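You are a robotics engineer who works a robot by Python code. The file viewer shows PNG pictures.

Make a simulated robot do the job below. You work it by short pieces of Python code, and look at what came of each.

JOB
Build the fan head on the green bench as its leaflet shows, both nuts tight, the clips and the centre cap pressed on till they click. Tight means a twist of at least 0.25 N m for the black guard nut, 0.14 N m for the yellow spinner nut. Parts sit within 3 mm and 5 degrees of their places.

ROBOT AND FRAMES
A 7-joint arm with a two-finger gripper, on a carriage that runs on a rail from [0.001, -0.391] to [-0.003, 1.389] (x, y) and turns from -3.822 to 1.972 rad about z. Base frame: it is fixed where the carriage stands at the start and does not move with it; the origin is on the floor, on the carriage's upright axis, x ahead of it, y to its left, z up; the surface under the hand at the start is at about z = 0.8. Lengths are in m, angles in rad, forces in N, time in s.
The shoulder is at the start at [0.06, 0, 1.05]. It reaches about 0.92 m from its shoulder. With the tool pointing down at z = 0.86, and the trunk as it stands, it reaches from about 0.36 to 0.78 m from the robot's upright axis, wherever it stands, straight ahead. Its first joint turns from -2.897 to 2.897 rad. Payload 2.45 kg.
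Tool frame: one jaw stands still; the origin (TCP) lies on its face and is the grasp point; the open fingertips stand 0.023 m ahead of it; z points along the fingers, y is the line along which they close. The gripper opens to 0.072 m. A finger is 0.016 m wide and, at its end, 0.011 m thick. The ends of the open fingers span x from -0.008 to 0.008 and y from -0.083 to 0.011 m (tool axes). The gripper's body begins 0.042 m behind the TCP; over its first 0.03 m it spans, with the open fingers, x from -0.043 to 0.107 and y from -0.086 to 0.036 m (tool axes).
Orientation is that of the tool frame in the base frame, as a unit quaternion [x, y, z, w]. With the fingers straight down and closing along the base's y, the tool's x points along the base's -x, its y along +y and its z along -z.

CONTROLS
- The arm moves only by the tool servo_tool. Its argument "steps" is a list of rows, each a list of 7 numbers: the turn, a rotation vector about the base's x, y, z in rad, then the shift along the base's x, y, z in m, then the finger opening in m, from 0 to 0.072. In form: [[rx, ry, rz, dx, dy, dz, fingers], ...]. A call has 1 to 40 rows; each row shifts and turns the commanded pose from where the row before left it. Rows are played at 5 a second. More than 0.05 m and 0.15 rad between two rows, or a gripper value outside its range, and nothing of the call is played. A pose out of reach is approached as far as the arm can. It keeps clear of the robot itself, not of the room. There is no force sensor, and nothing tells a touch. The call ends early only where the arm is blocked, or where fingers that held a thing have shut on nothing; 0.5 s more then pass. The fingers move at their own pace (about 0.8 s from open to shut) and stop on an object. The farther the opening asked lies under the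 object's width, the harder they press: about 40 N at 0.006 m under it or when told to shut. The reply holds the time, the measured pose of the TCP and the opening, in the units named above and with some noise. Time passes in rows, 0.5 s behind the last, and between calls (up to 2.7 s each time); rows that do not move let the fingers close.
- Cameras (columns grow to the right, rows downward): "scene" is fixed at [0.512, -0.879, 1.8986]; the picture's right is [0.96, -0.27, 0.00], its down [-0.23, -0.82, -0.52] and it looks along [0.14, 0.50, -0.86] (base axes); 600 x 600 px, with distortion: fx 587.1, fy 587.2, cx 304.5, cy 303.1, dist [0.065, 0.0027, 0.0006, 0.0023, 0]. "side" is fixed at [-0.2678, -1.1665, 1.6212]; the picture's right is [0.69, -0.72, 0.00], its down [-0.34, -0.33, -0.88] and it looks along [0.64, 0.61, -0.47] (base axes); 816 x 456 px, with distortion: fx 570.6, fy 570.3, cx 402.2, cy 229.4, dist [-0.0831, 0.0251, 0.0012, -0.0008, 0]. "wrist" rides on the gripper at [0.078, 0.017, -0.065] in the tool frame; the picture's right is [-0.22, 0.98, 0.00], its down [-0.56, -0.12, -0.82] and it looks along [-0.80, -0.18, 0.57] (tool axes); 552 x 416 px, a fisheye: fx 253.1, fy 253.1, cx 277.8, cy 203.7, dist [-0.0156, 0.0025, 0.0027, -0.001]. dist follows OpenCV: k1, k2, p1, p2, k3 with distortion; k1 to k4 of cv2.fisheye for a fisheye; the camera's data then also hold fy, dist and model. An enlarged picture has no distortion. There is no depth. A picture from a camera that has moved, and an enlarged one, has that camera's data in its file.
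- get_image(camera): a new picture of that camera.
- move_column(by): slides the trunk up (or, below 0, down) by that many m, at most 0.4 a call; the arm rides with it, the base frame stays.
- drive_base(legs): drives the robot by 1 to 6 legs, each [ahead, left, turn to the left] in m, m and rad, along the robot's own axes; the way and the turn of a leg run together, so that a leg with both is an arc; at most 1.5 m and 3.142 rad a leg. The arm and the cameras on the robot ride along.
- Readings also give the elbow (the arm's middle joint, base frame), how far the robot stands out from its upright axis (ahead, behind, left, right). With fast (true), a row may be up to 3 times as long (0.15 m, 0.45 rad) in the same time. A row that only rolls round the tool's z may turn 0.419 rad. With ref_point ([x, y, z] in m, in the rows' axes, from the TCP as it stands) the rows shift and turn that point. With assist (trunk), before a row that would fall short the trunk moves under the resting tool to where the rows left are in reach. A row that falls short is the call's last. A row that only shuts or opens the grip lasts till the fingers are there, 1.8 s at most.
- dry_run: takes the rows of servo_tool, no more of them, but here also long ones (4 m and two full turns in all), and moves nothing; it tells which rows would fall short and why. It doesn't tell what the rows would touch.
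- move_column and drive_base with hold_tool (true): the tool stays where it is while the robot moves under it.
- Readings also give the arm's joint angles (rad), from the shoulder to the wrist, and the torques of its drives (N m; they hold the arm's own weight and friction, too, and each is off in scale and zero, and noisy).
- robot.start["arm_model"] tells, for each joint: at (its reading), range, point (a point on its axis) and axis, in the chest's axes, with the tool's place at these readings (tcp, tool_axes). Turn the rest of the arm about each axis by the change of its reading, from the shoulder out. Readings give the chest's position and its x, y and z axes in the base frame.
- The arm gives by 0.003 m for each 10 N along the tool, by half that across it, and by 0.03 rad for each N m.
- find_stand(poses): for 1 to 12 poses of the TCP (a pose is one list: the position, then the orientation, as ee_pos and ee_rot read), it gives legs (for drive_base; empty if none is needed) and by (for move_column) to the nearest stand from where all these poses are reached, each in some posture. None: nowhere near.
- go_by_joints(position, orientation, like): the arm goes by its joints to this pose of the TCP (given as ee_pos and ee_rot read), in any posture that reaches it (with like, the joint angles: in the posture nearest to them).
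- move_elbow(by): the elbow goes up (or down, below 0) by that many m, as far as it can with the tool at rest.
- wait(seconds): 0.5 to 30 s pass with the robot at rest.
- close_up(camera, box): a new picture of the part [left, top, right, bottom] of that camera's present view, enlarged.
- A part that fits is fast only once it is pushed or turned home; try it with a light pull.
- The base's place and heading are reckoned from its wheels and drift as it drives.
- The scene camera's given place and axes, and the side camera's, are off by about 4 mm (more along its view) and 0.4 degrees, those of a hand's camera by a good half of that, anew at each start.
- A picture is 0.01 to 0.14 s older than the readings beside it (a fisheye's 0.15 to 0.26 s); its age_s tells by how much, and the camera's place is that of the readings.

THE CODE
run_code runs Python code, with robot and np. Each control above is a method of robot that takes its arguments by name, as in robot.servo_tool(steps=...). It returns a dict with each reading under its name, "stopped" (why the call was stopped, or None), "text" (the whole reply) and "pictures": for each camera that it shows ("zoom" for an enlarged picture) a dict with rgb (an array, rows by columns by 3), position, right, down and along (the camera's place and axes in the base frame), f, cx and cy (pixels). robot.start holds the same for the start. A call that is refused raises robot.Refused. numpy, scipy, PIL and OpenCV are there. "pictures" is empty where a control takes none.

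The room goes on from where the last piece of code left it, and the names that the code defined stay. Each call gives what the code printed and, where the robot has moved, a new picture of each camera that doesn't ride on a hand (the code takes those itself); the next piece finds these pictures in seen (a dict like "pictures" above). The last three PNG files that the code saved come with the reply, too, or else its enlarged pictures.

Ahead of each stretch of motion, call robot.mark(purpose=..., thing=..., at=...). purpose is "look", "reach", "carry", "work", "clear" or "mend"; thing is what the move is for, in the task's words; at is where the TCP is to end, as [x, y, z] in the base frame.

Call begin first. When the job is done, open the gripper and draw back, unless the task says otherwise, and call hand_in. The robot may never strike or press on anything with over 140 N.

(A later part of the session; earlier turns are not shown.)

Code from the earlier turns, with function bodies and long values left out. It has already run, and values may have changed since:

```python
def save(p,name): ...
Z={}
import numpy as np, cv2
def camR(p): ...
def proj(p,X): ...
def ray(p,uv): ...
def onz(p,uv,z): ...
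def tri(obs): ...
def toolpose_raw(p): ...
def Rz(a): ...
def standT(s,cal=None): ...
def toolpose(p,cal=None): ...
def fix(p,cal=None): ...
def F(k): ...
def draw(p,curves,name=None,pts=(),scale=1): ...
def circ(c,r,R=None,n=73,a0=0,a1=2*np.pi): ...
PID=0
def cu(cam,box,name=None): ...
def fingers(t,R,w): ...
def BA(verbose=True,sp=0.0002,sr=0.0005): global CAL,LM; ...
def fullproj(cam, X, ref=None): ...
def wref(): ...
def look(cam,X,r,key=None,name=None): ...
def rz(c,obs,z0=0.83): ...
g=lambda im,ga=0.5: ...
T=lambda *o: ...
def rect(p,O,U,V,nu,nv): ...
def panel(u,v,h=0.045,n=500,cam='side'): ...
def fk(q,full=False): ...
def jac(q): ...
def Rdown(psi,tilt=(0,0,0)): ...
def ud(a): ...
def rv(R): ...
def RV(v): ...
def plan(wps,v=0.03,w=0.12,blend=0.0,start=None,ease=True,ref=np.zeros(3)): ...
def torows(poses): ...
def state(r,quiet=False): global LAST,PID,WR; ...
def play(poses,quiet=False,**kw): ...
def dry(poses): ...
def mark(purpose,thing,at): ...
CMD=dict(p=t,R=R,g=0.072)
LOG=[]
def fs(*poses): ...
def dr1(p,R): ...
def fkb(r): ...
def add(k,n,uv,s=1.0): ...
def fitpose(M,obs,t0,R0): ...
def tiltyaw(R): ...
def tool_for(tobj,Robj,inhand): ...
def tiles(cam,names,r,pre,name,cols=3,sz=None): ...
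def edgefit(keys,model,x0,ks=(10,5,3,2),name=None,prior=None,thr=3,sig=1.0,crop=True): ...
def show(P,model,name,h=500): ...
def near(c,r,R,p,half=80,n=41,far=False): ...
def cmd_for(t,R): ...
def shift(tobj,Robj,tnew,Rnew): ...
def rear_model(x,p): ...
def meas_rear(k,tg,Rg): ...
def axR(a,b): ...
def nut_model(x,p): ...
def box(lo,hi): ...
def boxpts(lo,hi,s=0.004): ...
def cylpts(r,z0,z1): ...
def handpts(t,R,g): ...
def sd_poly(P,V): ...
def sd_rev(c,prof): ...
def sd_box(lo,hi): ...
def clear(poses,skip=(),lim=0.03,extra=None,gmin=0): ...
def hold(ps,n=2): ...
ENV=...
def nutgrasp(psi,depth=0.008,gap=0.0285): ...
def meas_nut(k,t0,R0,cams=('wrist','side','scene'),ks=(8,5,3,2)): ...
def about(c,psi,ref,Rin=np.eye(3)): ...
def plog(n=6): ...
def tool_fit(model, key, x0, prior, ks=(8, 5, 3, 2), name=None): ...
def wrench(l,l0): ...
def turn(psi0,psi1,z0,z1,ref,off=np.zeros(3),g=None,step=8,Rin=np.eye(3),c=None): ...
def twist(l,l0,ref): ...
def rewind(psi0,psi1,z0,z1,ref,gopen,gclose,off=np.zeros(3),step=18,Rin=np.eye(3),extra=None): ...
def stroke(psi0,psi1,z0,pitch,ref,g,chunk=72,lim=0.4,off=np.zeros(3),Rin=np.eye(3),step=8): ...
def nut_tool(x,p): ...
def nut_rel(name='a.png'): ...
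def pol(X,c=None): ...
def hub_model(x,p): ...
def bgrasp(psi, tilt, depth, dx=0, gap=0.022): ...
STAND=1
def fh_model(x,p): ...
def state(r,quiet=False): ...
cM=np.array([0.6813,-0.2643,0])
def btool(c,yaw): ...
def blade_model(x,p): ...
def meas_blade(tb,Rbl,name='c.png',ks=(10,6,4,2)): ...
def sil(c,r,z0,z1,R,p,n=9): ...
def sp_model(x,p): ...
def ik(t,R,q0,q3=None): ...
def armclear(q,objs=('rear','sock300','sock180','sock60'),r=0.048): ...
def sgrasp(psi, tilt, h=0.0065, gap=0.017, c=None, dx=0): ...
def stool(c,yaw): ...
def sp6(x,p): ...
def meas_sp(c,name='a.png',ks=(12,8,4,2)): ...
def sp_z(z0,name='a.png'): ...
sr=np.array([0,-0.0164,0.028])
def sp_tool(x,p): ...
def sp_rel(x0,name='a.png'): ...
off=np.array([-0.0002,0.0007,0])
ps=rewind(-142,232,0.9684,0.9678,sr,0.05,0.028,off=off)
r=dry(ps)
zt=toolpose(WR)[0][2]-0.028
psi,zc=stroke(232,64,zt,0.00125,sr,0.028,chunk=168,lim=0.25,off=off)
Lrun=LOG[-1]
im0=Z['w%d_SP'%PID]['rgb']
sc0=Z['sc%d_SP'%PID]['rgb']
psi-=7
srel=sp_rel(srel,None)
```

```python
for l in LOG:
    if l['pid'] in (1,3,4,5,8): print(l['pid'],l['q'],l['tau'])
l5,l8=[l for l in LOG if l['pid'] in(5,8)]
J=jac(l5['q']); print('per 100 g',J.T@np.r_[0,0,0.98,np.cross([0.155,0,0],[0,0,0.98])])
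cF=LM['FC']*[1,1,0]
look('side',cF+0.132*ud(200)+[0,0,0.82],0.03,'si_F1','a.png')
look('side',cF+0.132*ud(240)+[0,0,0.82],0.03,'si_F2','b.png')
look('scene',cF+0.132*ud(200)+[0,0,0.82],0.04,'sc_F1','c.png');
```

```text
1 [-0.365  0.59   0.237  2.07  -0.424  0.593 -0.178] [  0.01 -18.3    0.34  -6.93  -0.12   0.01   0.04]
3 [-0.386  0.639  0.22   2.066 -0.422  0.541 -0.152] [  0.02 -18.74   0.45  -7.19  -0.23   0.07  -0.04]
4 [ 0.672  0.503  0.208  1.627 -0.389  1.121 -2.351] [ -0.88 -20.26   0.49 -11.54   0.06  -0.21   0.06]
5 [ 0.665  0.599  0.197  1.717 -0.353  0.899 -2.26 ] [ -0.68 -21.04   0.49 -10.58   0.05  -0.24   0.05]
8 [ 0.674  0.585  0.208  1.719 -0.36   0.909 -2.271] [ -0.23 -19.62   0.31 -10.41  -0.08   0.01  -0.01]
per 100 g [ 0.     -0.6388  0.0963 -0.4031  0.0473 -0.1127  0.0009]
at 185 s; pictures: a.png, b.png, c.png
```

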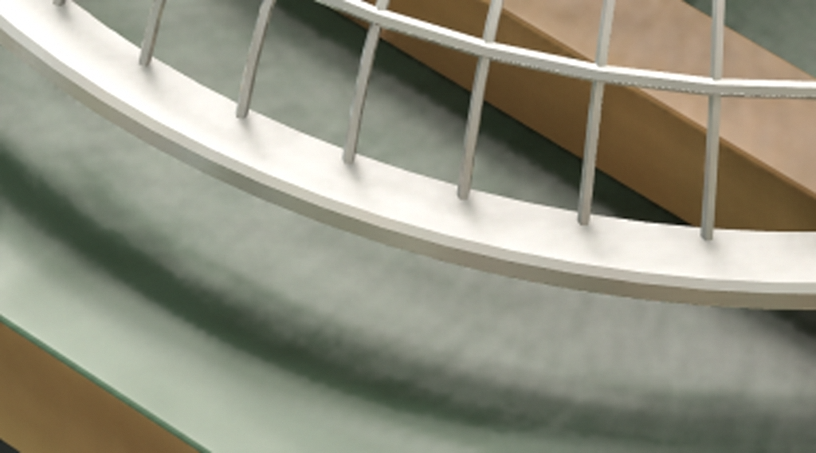

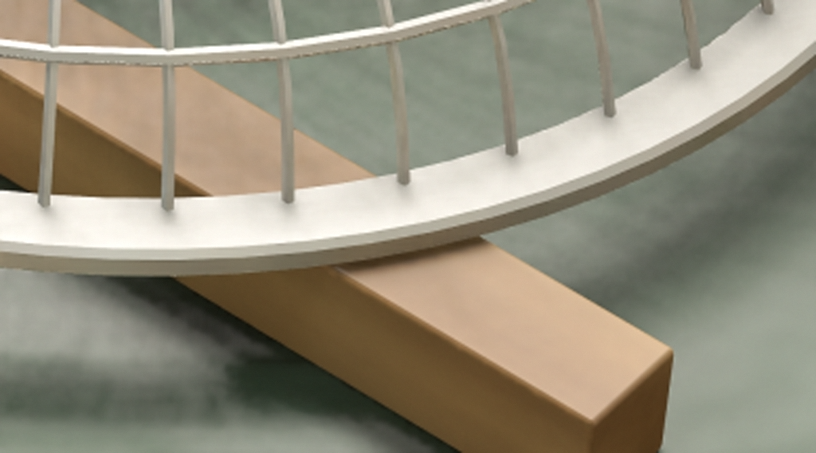

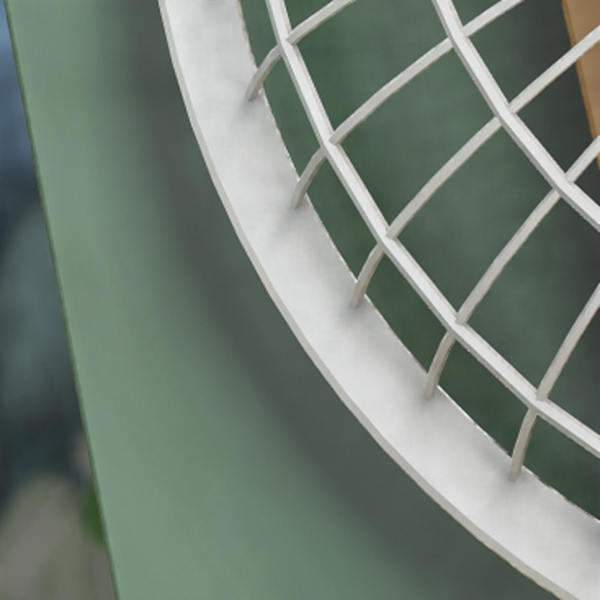

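```python
def fr_model(x,p):
    c=np.array([x[0],x[1],0]); ro,zb,zt,ri=x[2:6]
    return [near(c+[0,0,zb],ro,None,p,80,241),near(c+[0,0,zt-0.001],ro,None,p,80,241),near(c+[0,0,zt],ri,None,p,60,181),near(c+[0,0,zt-0.0005],ro-0.0005,None,p,80,121,far=True)]
x=edgefit(['si_F1','si_F2','sc_F1','sc_front','si_Fr'],fr_model,[cF[0],cF[1],0.1365,0.818,0.822,0.126],ks=(8,5,3,2)); print(x); xF=x
draw(F('si_F1'),fr_model(x,F('si_F1')),'a.png');
for a,b in (((242,116),(252,97)),((349,160),(296,205)),((464,196),(356,304)),((585,222),(430,396)),((708,237),(515,476))):
    X,e=T(('si_F1',a),('sc_F1',b)); print(pol(X,np.r_[x[:2],0]),e,pol(onz(F('sc_F1'),b,x[4]),np.r_[x[:2],0]))
print('edge',onz(F('sc_F1'),[(6,0),(118,598)],0.8),onz(F('si_F1'),[(0,315),(205,450)],0.8))
print('batten',onz(F('si_F2'),[(594,420),(671,352)],0.818))
p=cu('side',[60,300,330,456],'b.png');Z['si_pl']=p; p=cu('scene',[0,300,200,500],'c.png');Z['sc_pl']=p
```

```text
edge fit: [(60, 1.58), (98, 0.69), (160, 0.31), (781, 0.26), (13, 0.44)]
[ 0.5576 -0.599   0.1364  0.8175  0.8204  0.1253]
[126.9 188.2 823.2] [0.0001 0.0001] [127.  187.9 820.4]
[127.3 195.8 823.6] [0.0001 0.0001] [127.3 195.4 820.4]
[127.3 203.2 823.4] [0. 0.] [127.2 202.9 820.4]
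[127.3 210.7 823.4] [0. 0.] [127.2 210.4 820.4]
[127.4 218.1 823.3] [0.0001 0.0001] [127.2 217.8 820.4]
edge [[ 0.398  -0.5882  0.8   ]
 [ 0.3984 -0.674   0.8   ]] [[ 0.3989 -0.6028  0.8   ]
 [ 0.3989 -0.6397  0.8   ]]
batten [[ 0.4799 -0.7515  0.818 ]
 [ 0.4976 -0.7517  0.818 ]]
at 185 s; pictures: a.png, b.png, c.png
```

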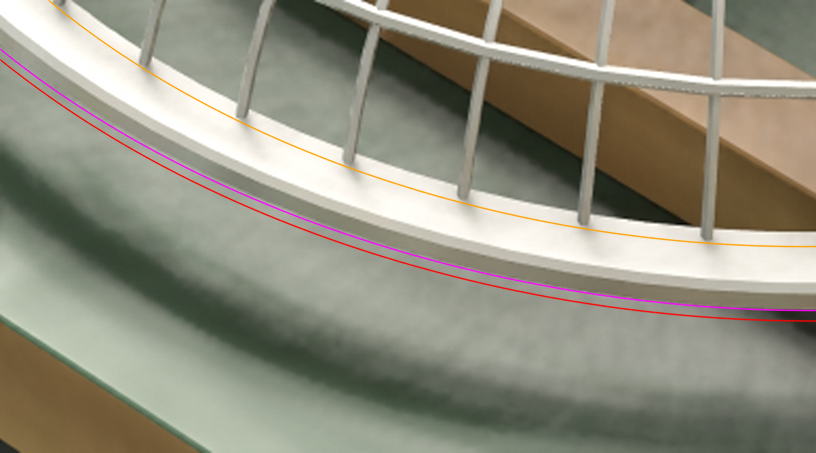

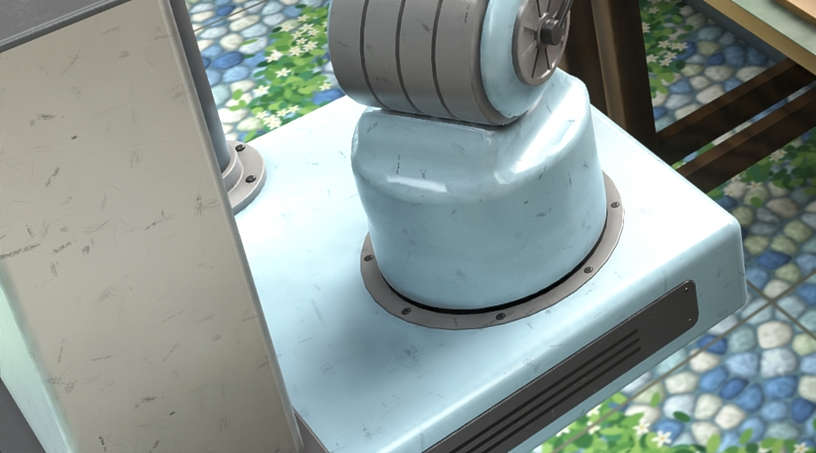

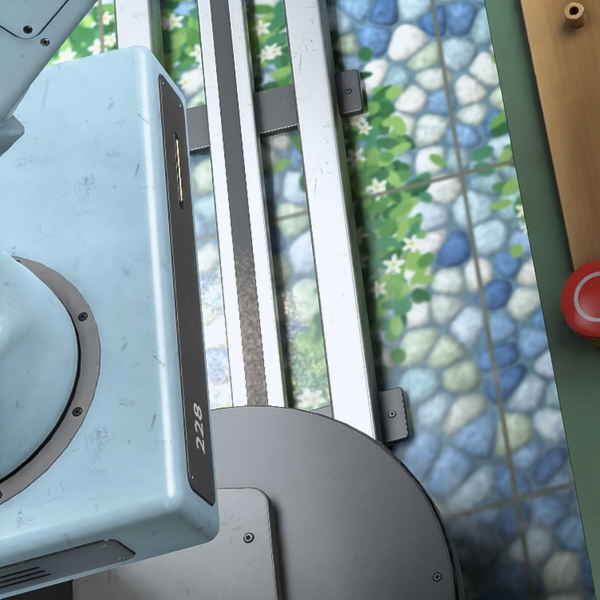

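```python
x=edgefit(['si_F1','si_F2','sc_F1','sc_front'],fr_model,[0.5576,-0.5993,0.1363,0.8194,0.8234,0.1255],ks=(4,3,2)); print(x); xF=x
draw(F('si_F1'),fr_model(x,F('si_F1')),'a.png');
print('platform',T(('si_pl',(738,222)),('sc_pl',(172,500))),T(('si_pl',(745,305)),('sc_pl',(217,535))))
p=cu('side',[480,360,720,456],'b.png'); Z['si_wt']=p
p=cu('scene',[180,500,420,600],'c.png'); Z['sc_wt']=p
cF=np.array([x[0],x[1],0])
def Rside(head,pitch=0):
    z=ud(head); y=np.array([0,0,1.]); R=np.stack([np.cross(y,z),y,z],1); return RV(R[:,0]*np.radians(pitch))@R
print(Rside(0,10))
for head in (5,15,23):
    R=Rside(head,3); t=cF-0.129*ud(head)+[0,0,0.8235]-0.023*R[:,2]
    for q3 in (-0.5,0,0.5):
        q,e1,e2=ik(t,R,np.array([0.9,1.2,q3,2.2,-2.0,1.5,0.5]),q3); print(head,q,round(e1,4),round(e2,3))
        q,e1,e2=ik(t,R,np.array([0.9,1.2,q3,2.2,1.5,-1.5,0.5]),q3); print(head,q,round(e1,4),round(e2,3),t-0.1816*R[:,2])
```

```text
edge fit: [(218, 0.48), (238, 0.25), (163, 0.5), (779, 0.27)]
[ 0.5575 -0.5998  0.136   0.8197  0.8234  0.1251]
platform (array([ 0.1817, -0.4885,  0.8756]), array([0.0012, 0.0012])) (array([ 0.1814, -0.4877,  0.7987]), array([0.0006, 0.0006]))
[[ 0.      0.1736  0.9848]
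 [ 1.      0.      0.    ]
 [ 0.      0.9848 -0.1736]]
5 [-0.4685  2.0595 -0.865   2.347  -2.8623  2.1849 -0.7686] 0.0105 0.518
5 [ 0.6473  1.2981 -0.3324  2.3332  0.3574 -2.8623  2.702 ] 0.0 0.0 [ 0.2255 -0.6289  0.8342]
5 [ 1.0714  1.2471  0.0851  2.3331 -0.4473 -2.0088  1.8094] 0.0 0.0
5 [ 0.9918  1.2436  0.0068  2.3331 -0.3563 -2.1306  1.9187] 0.0 0.0 [ 0.2255 -0.6289  0.8342]
5 [ 1.5468  1.4025  0.5526  2.333  -0.8209 -1.2997  1.2648] 0.0 0.0
5 [ 1.4797  1.3648  0.4868  2.333  -0.7812 -1.4045  1.3397] 0.0 0.0 [ 0.2255 -0.6289  0.8342]
15 [-0.3763  2.0595 -0.9043  2.2602 -2.8623  2.2445 -0.7858] 0.0137 0.695
15 [ 0.6509  1.2948 -0.4322  2.1862  0.0693 -2.7419  2.6803] 0.0 0.0 [ 0.2356 -0.6861  0.8342]
15 [ 1.1166  1.2121  0.0693  2.186  -0.7508 -1.8319  1.8841] 0.0 0.0
15 [ 1.0488  1.21   -0.0035  2.186  -0.6764 -1.9358  1.9544] 0.0 0.0 [ 0.2356 -0.6861  0.8342]
15 [ 1.5576  1.3488  0.5462  2.1859 -1.1515 -1.1556  1.5257] 0.0 0.0
15 [ 1.4947  1.3145  0.4774  2.186  -1.0974 -1.2581  1.5707] 0.0 0.0 [ 0.2356 -0.6861  0.8342]
23 [-0.3074  2.0595 -0.9432  2.1805 -2.8623  2.283  -0.7825] 0.0161 0.826
23 [ 0.6779  1.2913 -0.4595  2.0507 -0.159  -2.6347  2.6521] 0.0 0.0 [ 0.2507 -0.7301  0.8342]
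23 [ 1.1281  1.2038  0.0617  2.0505 -0.9432 -1.7703  2.0033] 0.0 0.0
23 [ 1.066   1.2023 -0.0096  2.0506 -0.8698 -1.8662  2.0548] 0.0 0.0 [ 0.2507 -0.7301  0.8342]
23 [ 1.538   1.3268  0.5393  2.0505 -1.3959 -1.1395  1.7794] 0.0 0.0
23 [ 1.4784  1.2951  0.4685  2.0505 -1.326  -1.2358  1.8   ] 0.0 0.0 [ 0.2507 -0.7301  0.8342]
at 185 s; pictures: a.png, b.png, c.png
```

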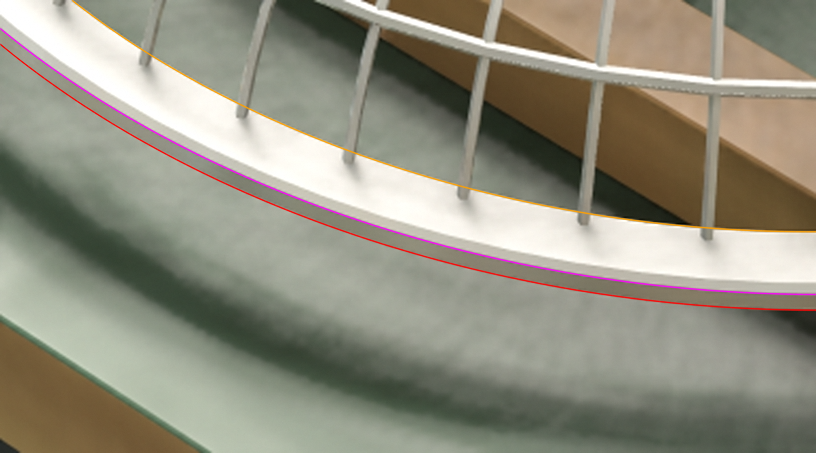

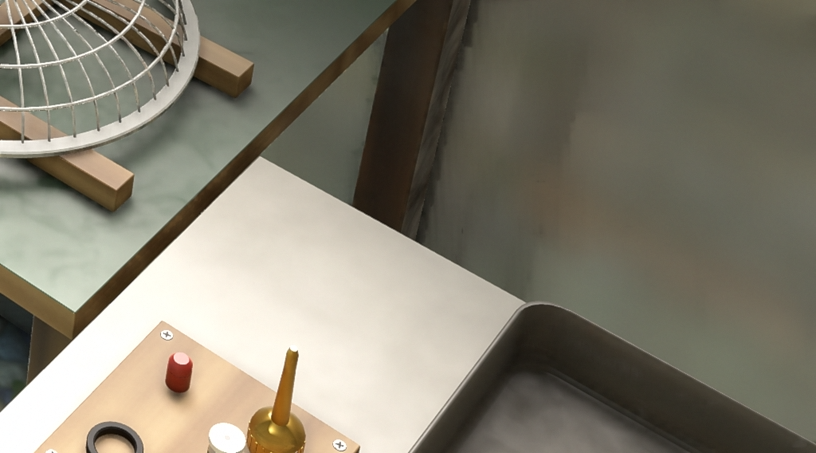

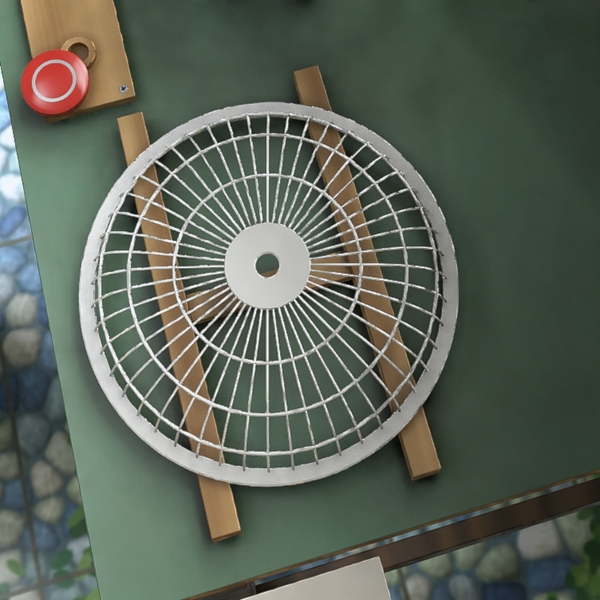

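```python
print('white',T(('si_wt',(261,156)),('sc_wt',(379,557)))); wt=T(('si_wt',(261,156)),('sc_wt',(379,557)))[0]
print(onz(F('si_wt'),[(0,410),(525,302),(163,321)],wt[2]),onz(F('si_wt'),[(75,310)],0.8))
ENV['table']=sd_box((0.3985,-0.786,0.6),(0.997,0.26,0.8))
ENV['white']=sd_box((-0.5,-1.5,0.5),(wt[0],wt[1],wt[2]+0.08)); ENV['platform']=sd_box((-0.2,-0.492,0.79),(0.186,-0.22,0.88))
ENV['front']=sd_rev(cF,[(0.136,0.8195),(0.136,0.8234),(0.128,0.8234),(0.125,0.835),(0.12,0.844),(0.098,0.859),(0.03,0.866)])
ENV['batten']=sd_box((0.478,-0.752,0.8),(0.499,-0.448,0.82))
ENV['spinner']=sd_rev(cM,[(0.0172,0.9666),(0.0172,0.981),(0.008,0.99)])
HD=15.5
def fpose(r,zpad,head=HD,pitch=1,c=None):
    c=cF if c is None else c; R=Rside(head,pitch); return c-r*ud(head)+[0,0,zpad]-0.023*R[:,2],R
def trace(ps,q=None,every=2):
    q=LOG[-1]['q'].copy() if q is None else q; Rs,ts=standT(STAND)
    for i,(t,R,_) in enumerate(ps):
        q,e1,e2=ik(Rs@t+ts,Rs@R,q,q[2]*0.95)
        if i%every==0 or i==len(ps)-1: print(i,q.round(2),round(e1,4),round(e2,3),(t-0.1816*R[:,2]).round(3))
    return q
rel=[(*about(cM+off+[0,0,zc],psi,sr),0.039),(*about(cM+off+[0,0,zc+0.001],psi,sr+[0,-0.002,0]),0.042)]
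up=plan([(*about(cM+[0,0,zc+0.03],psi,sr+[0,-0.004,0]),0.042)],v=0.015,start=rel[-1],ease=False)
wp=[(*cmd_for([0.67,-0.29,1.06],Rside(27,80)),0.04),(*cmd_for([0.53,-0.46,1.03],Rside(28,42)),0.03),(*cmd_for([0.415,-0.60,0.93],Rside(22,12)),0.018),(*cmd_for(*fpose(0.175,0.85,pitch=3)),0.013),(*cmd_for(*fpose(0.15,0.8295)),0.013)]
ps=plan(wp,v=0.028,w=0.11,blend=2,start=up[-1]); clear(rel+up); clear(ps); trace(ps)
ins=plan([(*cmd_for(*fpose(0.129,0.8295)),0.013)],v=0.005,start=ps[-1]); clear(ins)
dry(rel+up+ps+ins);
```

```text
white (array([ 0.5828, -0.7907,  0.8009]), array([0.0001, 0.0001]))
[[ 0.3158 -0.7902  0.8009]
 [ 0.583  -0.9597  0.8009]
 [ 0.428  -0.8193  0.8009]] [[ 0.4009 -0.7787  0.8   ]]
clear: spinner/fix -0.6@0, spinner/mov 5.2@0, blade/fix 7.5@0, blade/mov 7.5@0, motor/fix 11.9@0, motor/mov 19.1@0 | rows 4
clear: table/mov 3.5@24, front/mov 14.5@24, front/fix 15.3@24, spinner/fix 20.0@0, spinner/mov 26.3@0, table/fix 29.5@24 | rows 25
0 [-0.53  0.93 -0.76  1.12  0.18  1.52  0.46] 0.0 0.0 [ 0.691 -0.264  1.213]
2 [-0.52  0.76 -0.69  1.37  0.27  1.24  0.48] 0.0 0.0 [ 0.644 -0.304  1.232]
4 [-0.47  0.6  -0.62  1.66  0.47  0.93  0.37] 0.0 0.0 [ 0.586 -0.358  1.225]
6 [-0.36  0.49 -0.56  1.9   0.82  0.72  0.03] 0.0 0.0 [ 0.527 -0.412  1.206]
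8 [-0.21  0.42 -0.5   2.09  1.24  0.7  -0.51] 0.0 0.0 [ 0.471 -0.465  1.182]
10 [-0.02  0.41 -0.46  2.24  1.49  0.87 -1.  ] 0.0 0.0 [ 0.417 -0.516  1.154]
12 [ 0.18  0.47 -0.41  2.35  1.58  1.13 -1.39] 0.0 0.0 [ 0.37  -0.558  1.112]
14 [ 0.37  0.58 -0.37  2.41  1.52  1.43 -1.72] 0.0 0.0 [ 0.326 -0.597  1.064]
16 [ 0.56  0.72 -0.33  2.42  1.37  1.72 -2.01] 0.0 0.0 [ 0.285 -0.633  1.015]
18 [ 0.73  0.88 -0.3   2.38  1.19  1.96 -2.25] 0.0 0.0 [ 0.247 -0.665  0.964]
20 [ 0.86  1.03 -0.27  2.33  1.07  2.13 -2.45] 0.0 0.0 [ 0.216 -0.685  0.909]
22 [ 0.93  1.18 -0.24  2.24  0.98  2.26 -2.59] 0.0 0.0 [ 0.202 -0.697  0.856]
24 [ 0.91  1.23 -0.21  2.19  0.99  2.3  -2.62] 0.0 0.0 [ 0.214 -0.694  0.833]
clear: front/fix 2.5@6, front/mov 2.9@6, table/mov 3.5@2, table/body 23.4@6, table/box 25.6@6, table/fix 29.5@2 | rows 7
every row is in reach
at 185 s; pictures: scene, side
```

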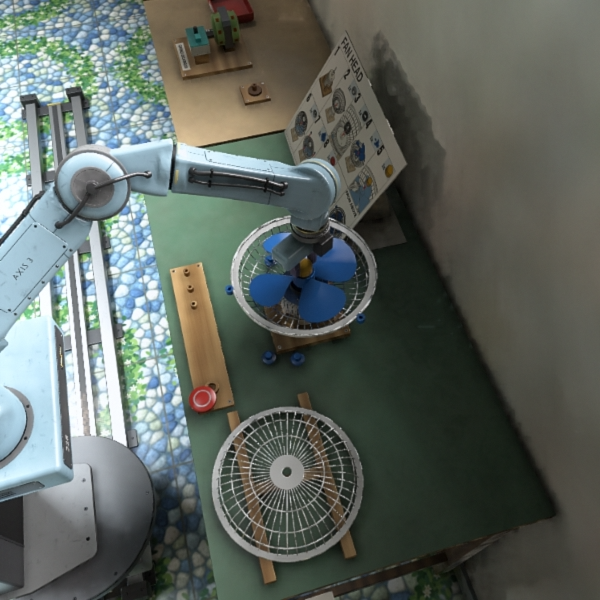

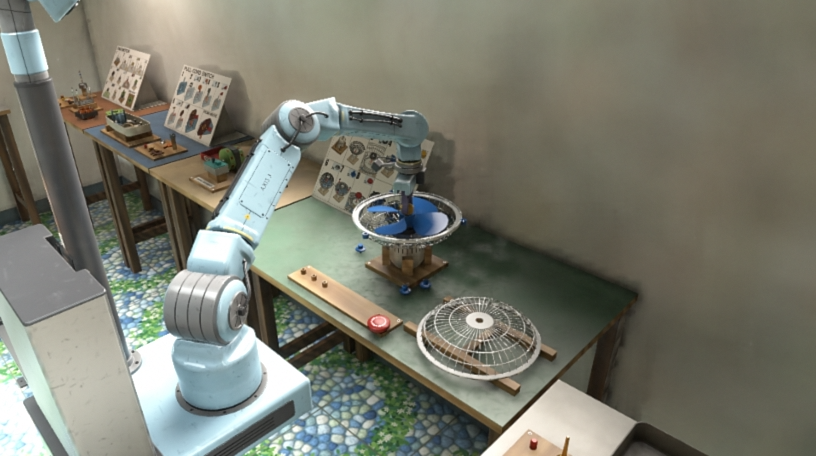

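```python
HD=11.75
def fpose(r,zpad,head=None,pitch=1,c=None):
    head=HD if head is None else head; c=cF if c is None else c; R=Rside(head,pitch); return c-r*ud(head)+[0,0,zpad]-0.023*R[:,2],R
wp=[(*cmd_for([0.67,-0.29,1.06],Rside(27,80)),0.04),(*cmd_for([0.53,-0.46,1.03],Rside(28,42)),0.03),(*cmd_for([0.415,-0.595,0.93],Rside(20,12)),0.018),(*cmd_for(*fpose(0.172,0.858,pitch=3)),0.013),(*cmd_for(*fpose(0.155,0.835)),0.013)]
ps=plan(wp,v=0.028,w=0.11,blend=2,start=up[-1]); ps=[(p,R,0.042 if i<4 else 0.013) for i,(p,R,_) in enumerate(ps)]; clear(ps)
r=dry(rel+up+ps); assert 'every row' in r['text']
mark('clear','yellow spinner nut',up[-1][0]); play([rel[0]]+rel+up,quiet=True)
mark('reach','front guard',cmd_for(*fpose(0.129,0.8235))[0]); play(hold(ps,2))
t,R=toolpose(WR); Z['w%d'%PID]=WR; w=LAST['grip_width']+0.0012
p=look('side',t+R@[0,-0.01,0.02],0.03,'si_g%d'%PID);draw(fix(p),fingers(t,R,w),'a.png')
p=look('scene',t+R@[0,-0.01,0.02],0.04,'sc_g%d'%PID);draw(fix(p),fingers(t,R,w),'b.png')
p=look('wrist',t+R@[0,-0.01,0.04],0.05,'w%d_F'%PID);draw(fix(p),fr_model(xF,fix(p))[:3]+fingers(t,R,w),'c.png',scale=1.5);
```

```text
clear: table/mov 9.0@23, front/mov 19.2@23, spinner/fix 20.1@0, front/fix 22.3@23, spinner/mov 26.7@0 | rows 24
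every row is in reach
t 191.7 pid 86 stopped None tcp [ 0.3826 -0.6367  0.8374] err mm [ 0.6 -0.3  2.1] mrad [ 0.3 -0.5  5.2] w 0.0127
   q [ 1.058  1.206 -0.058  2.265  1.122  2.094 -2.588] tau [ -0.76 -20.01  -0.34   1.38  -0.33   0.43   0.03]
at 192 s; pictures: scene, side, a.png, b.png, c.png
```

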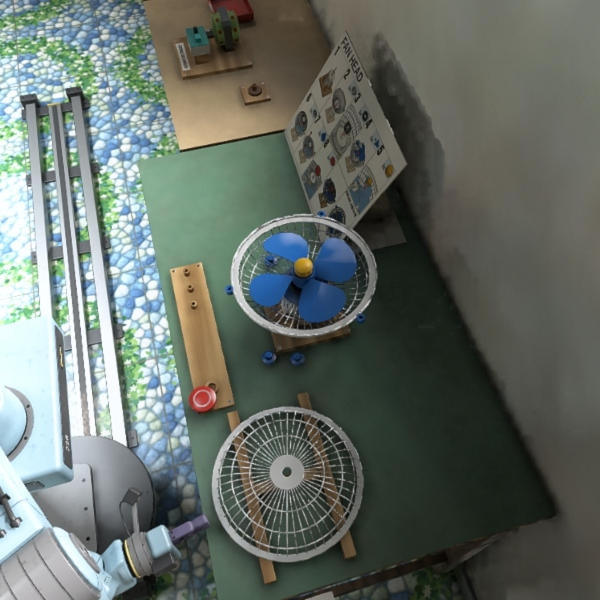

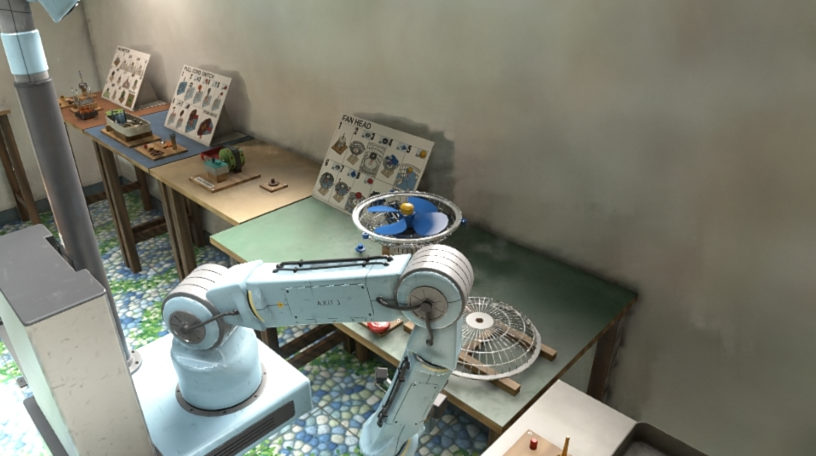

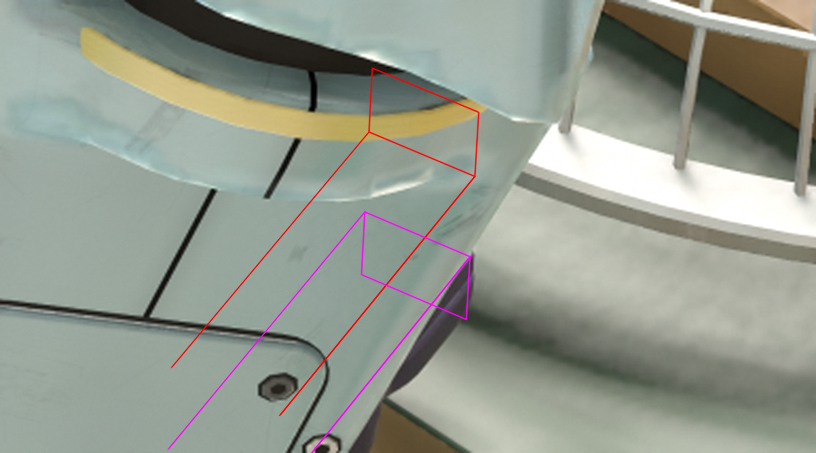

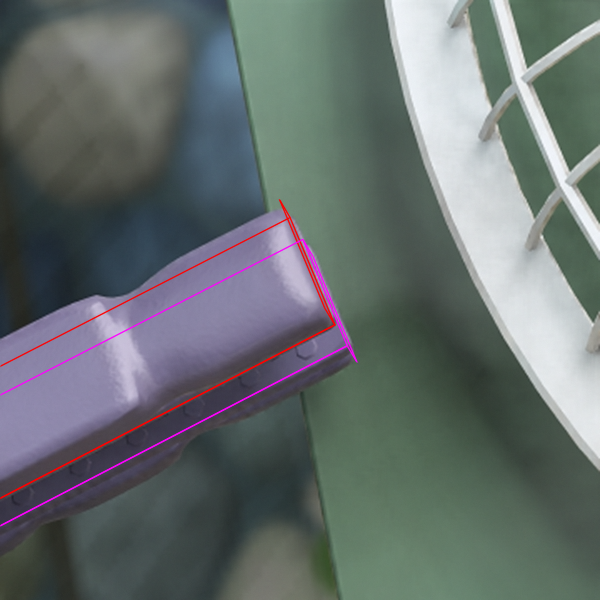

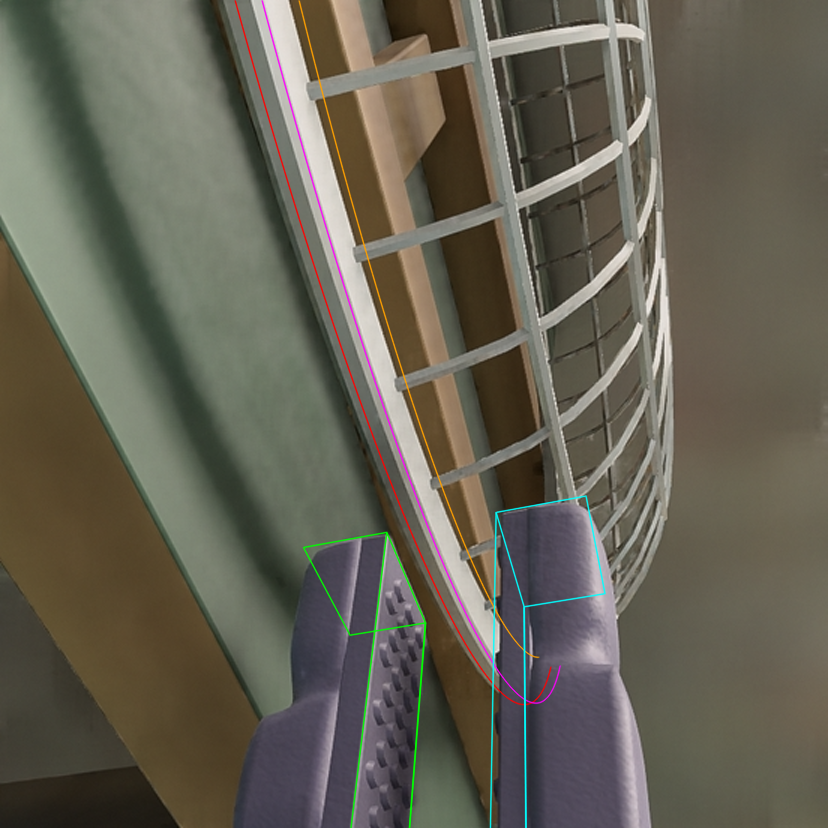

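```python
ps=plan([(*cmd_for(*fpose(0.148,0.8275)),None),(*cmd_for(*fpose(0.1305,0.8275)),None)],v=0.005,ease=False,blend=0.7)
play(hold(ps,2))
def fview(x=None):
    t,R=toolpose(WR); Z['w%d'%PID]=WR; w=LAST['grip_width']+0.0012
    p=look('side',t+R@[0,-0.005,0.02],0.03,'si_g%d'%PID);draw(fix(p),fingers(t,R,w),'a.png')
    p=look('scene',t+R@[0,-0.005,0.02],0.03,'sc_g%d'%PID);draw(fix(p),fingers(t,R,w),'b.png')
    p=look('wrist',t+R@[0,-0.005,0.025],0.028,'w%d_F'%PID);draw(fix(p),(fr_model(x,fix(p))[:3] if x is not None else [])+fingers(t,R,w),'c.png',scale=1.4)
    print('tip',pol(t+R@[0,0,0.023],cF))
fview(xF)
```

```text
t 193.5 pid 87 stopped None tcp [ 0.4062 -0.6319  0.8297] err mm [ 0.2 -0.4  1.9] mrad [1.9 3.5 5.1] w 0.0127
   q [ 1.004  1.223 -0.042  2.234  1.187  2.093 -2.567] tau [ -0.07 -20.67   0.16   1.01  -0.36   0.49  -0.01]
tip [130.4 191.9 829.4]
at 193 s; pictures: scene, side, a.png, b.png, c.png
```

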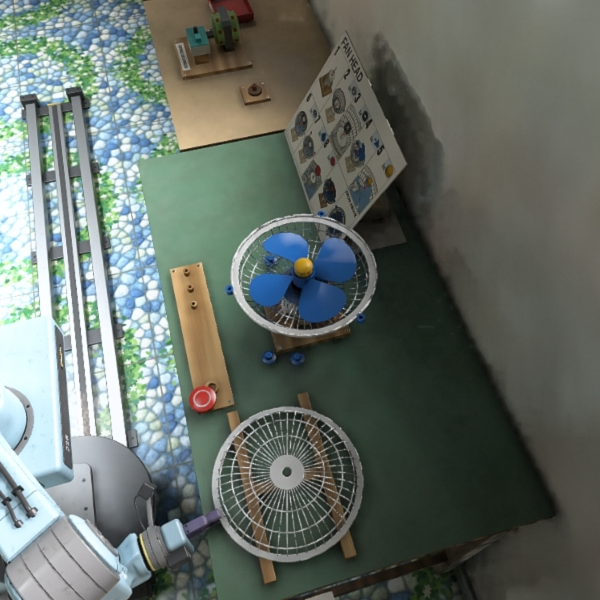

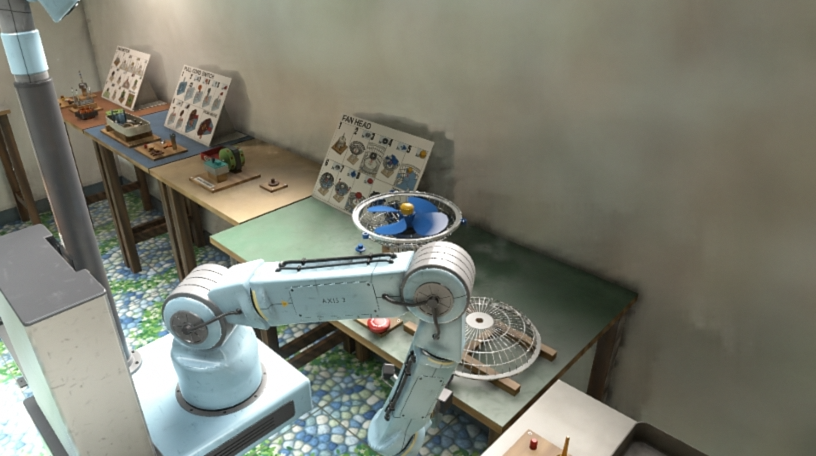

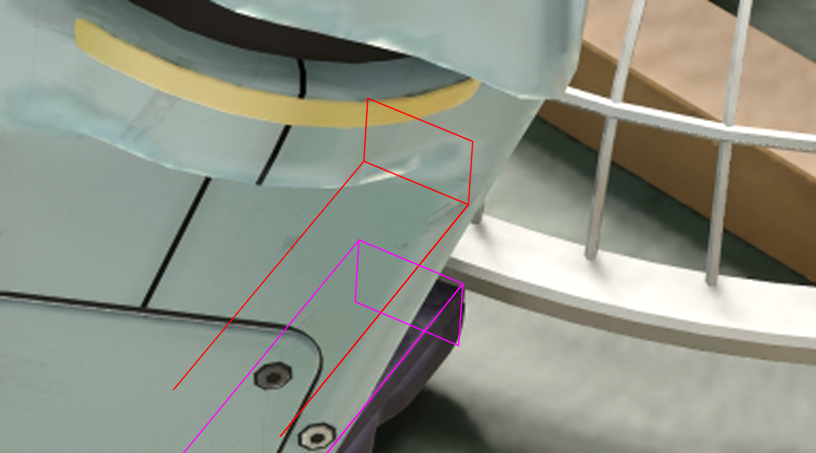

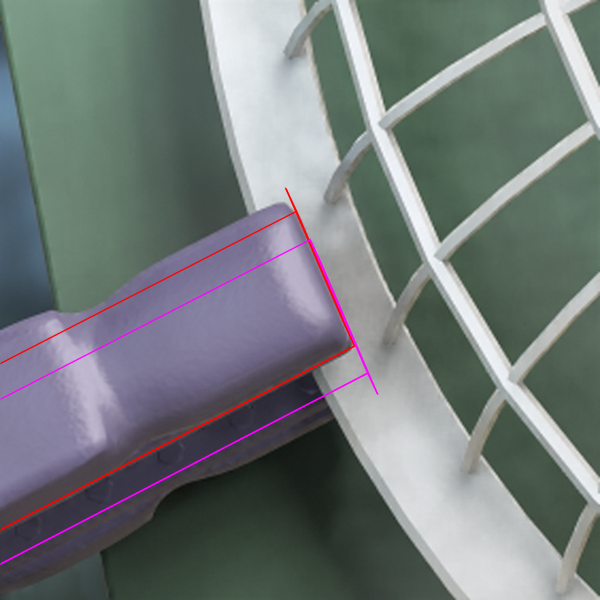

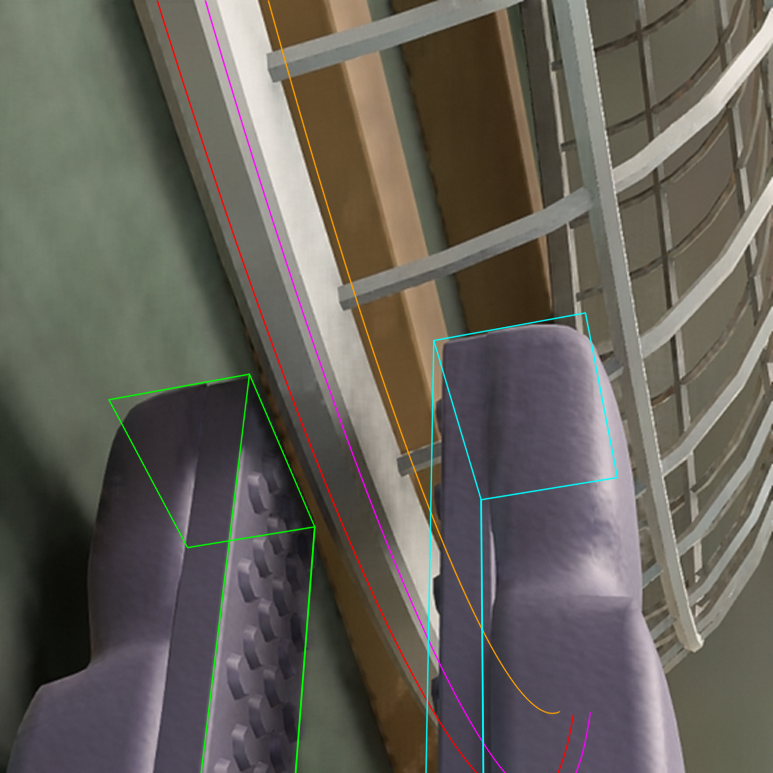

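```python
a=cmd_for(*fpose(0.1272,0.8258))
ps=plan([(*a,None)],v=0.002,ease=False)+[(*a,0.013),(*a,0.0)]
play(hold(ps,1))
fview(xF)
```

```text
t 195.0 pid 88 stopped None tcp [ 0.4086 -0.6309  0.8279] err mm [-0.6 -0.   1.8] mrad [3.  1.1 4.9] w 0.005
   q [ 0.997  1.227 -0.04   2.229  1.194  2.093 -2.566] tau [ -0.35 -20.51  -0.13   0.58  -0.41   0.51   0.03]
tip [127.8 191.7 827.6]
at 195 s; pictures: scene, side, a.png, b.png, c.png
```

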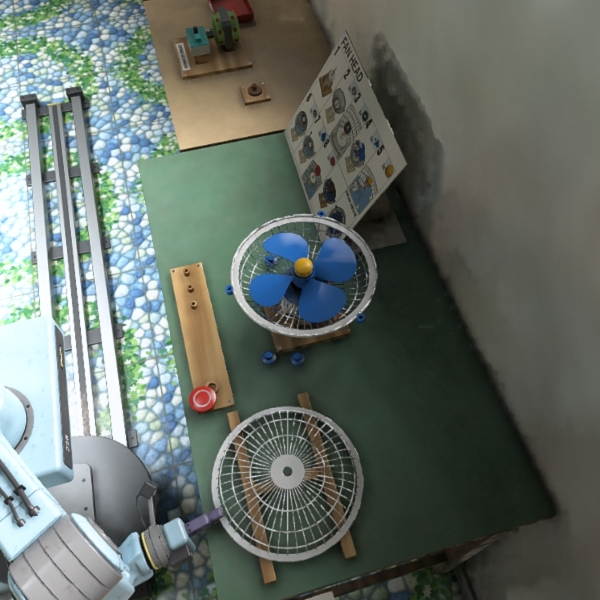

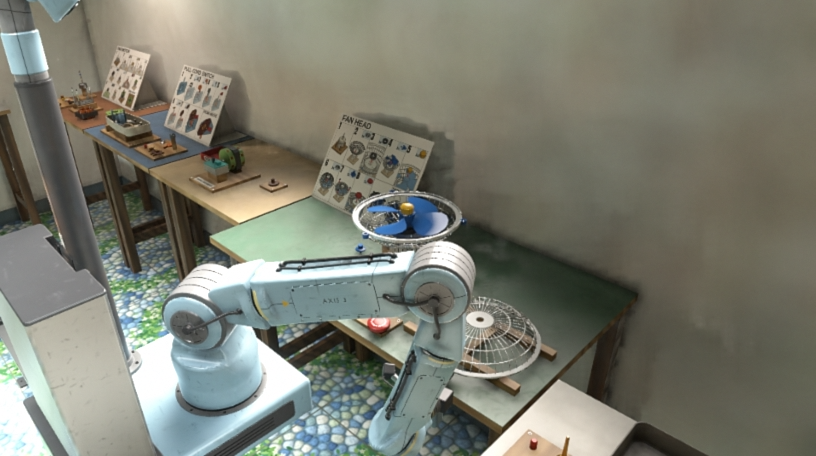

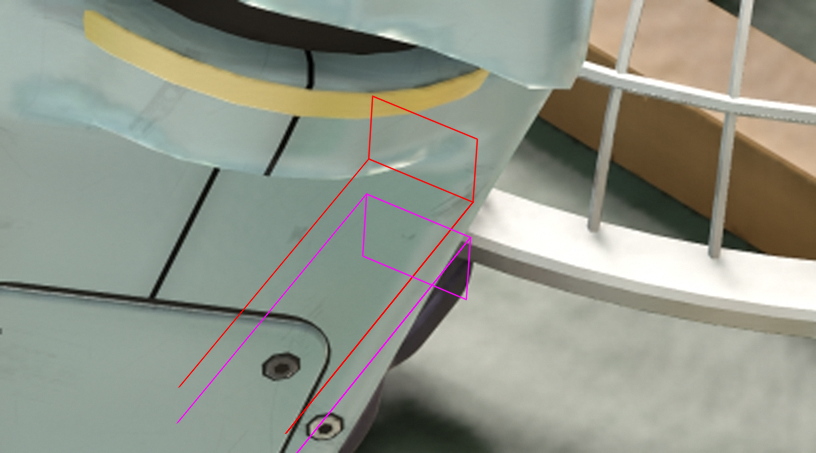

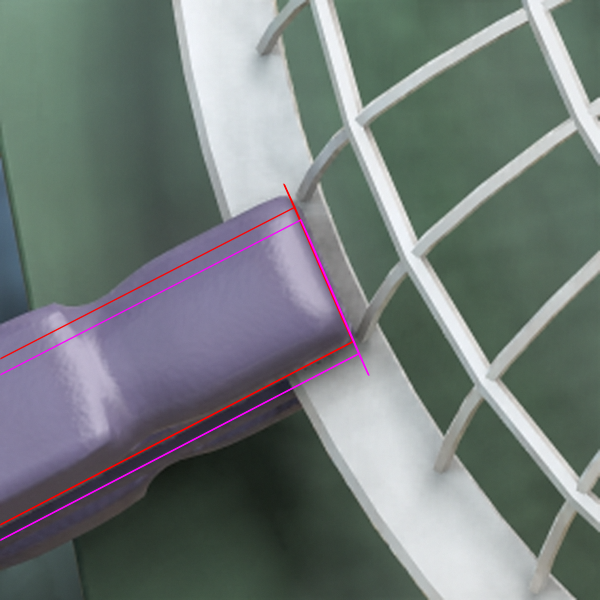

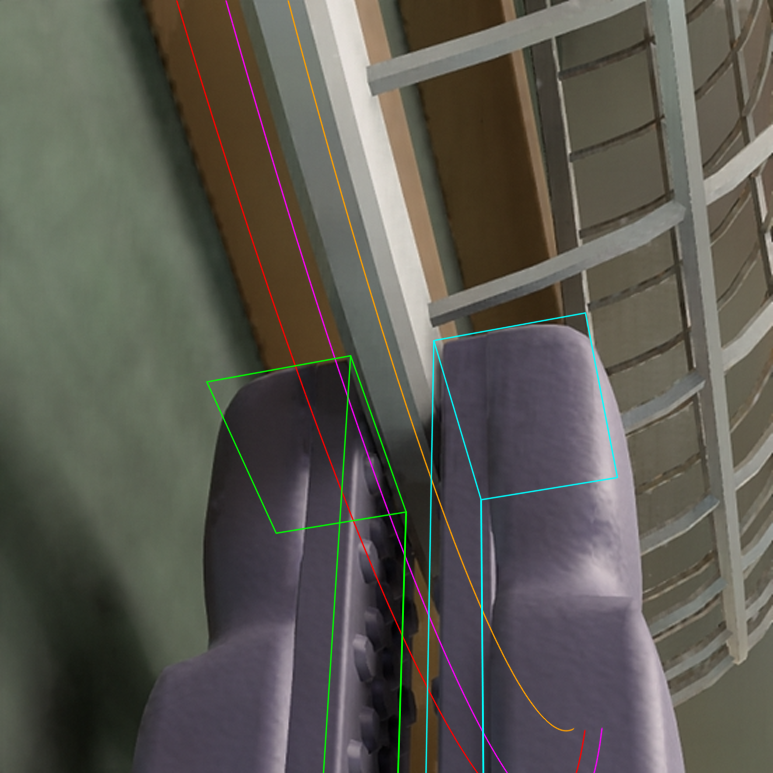

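```python
def front6(x,p):
    c=x[:3];R=axR(x[3],x[4]); u=R[:,2]      # c: middle of the rim's underside
    if p.get('hub'): return [circ(c+u*0.0459,0.030,R,61),circ(c+u*0.0456,0.0082,R,31)]
    return [near(c,0.136,R,p,85,161),near(c+u*0.0035,0.1355,R,p,80,121,far=True),circ(c+u*0.0459,0.030,R,61)]
def meas_front(c,R0,name='a.png',ks=(12,8,5,3,2),cams=('side','scene')):
    k=PID; a=R0[:,2]; v=np.cross([0,0,1],a); keys=[]
    for cam in cams:
        look(cam,c+[0,0,0.01],0.145 if cam=='scene' else 0.085,'%s%d_Fw'%(cam,k)); look(cam,c+a*0.046,0.045,'%s%d_Fh'%(cam,k))['hub']=1; keys+=['%s%d_Fw'%(cam,k),'%s%d_Fh'%(cam,k)]
    x=edgefit(keys[::2],front6,np.r_[c,v[:2]],ks=ks)
    x=edgefit(keys,front6,x,ks=(5,3,2),name=name,prior=[.01]*3+[.1,.1]); R=axR(x[3],x[4]); print('front',x[:3],'tilt',np.degrees(R[:2,2]).round(2)); return x[:3],R
mark('carry','front guard',cmd_for(*fpose(0.141,0.966,head=45,c=cM))[0])
play(hold(plan([(CMD['p']+[0,0,0.03],None,None)],v=0.008),1))
tf,Rf=meas_front(cF+[0,0,0.850],RV(0.03*ud(HD+90)))
t,R=toolpose(WR); p=look('wrist',t+R@[0,-0.005,0.025],0.05,None,'b.png')
```

```text
t 196.5 pid 89 stopped None tcp [ 0.4082 -0.6305  0.8576] err mm [-1.   0.3  1.5] mrad [-4.1  5.3  5. ] w 0.005
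   q [ 0.986  1.145 -0.052  2.283  1.204  2.086 -2.536] tau [ -0.52 -20.1    0.31   0.15  -0.44   0.66  -0.01]
edge fit: [(183, 0.39), (336, 0.24)]
edge fit: [(185, 0.46), (78, 0.78), (336, 0.29), (62, 1.43)]
front [ 0.5573 -0.5995  0.8481] tilt [2.49 0.6 ]
at 197 s; pictures: scene, side, a.png, b.png
```

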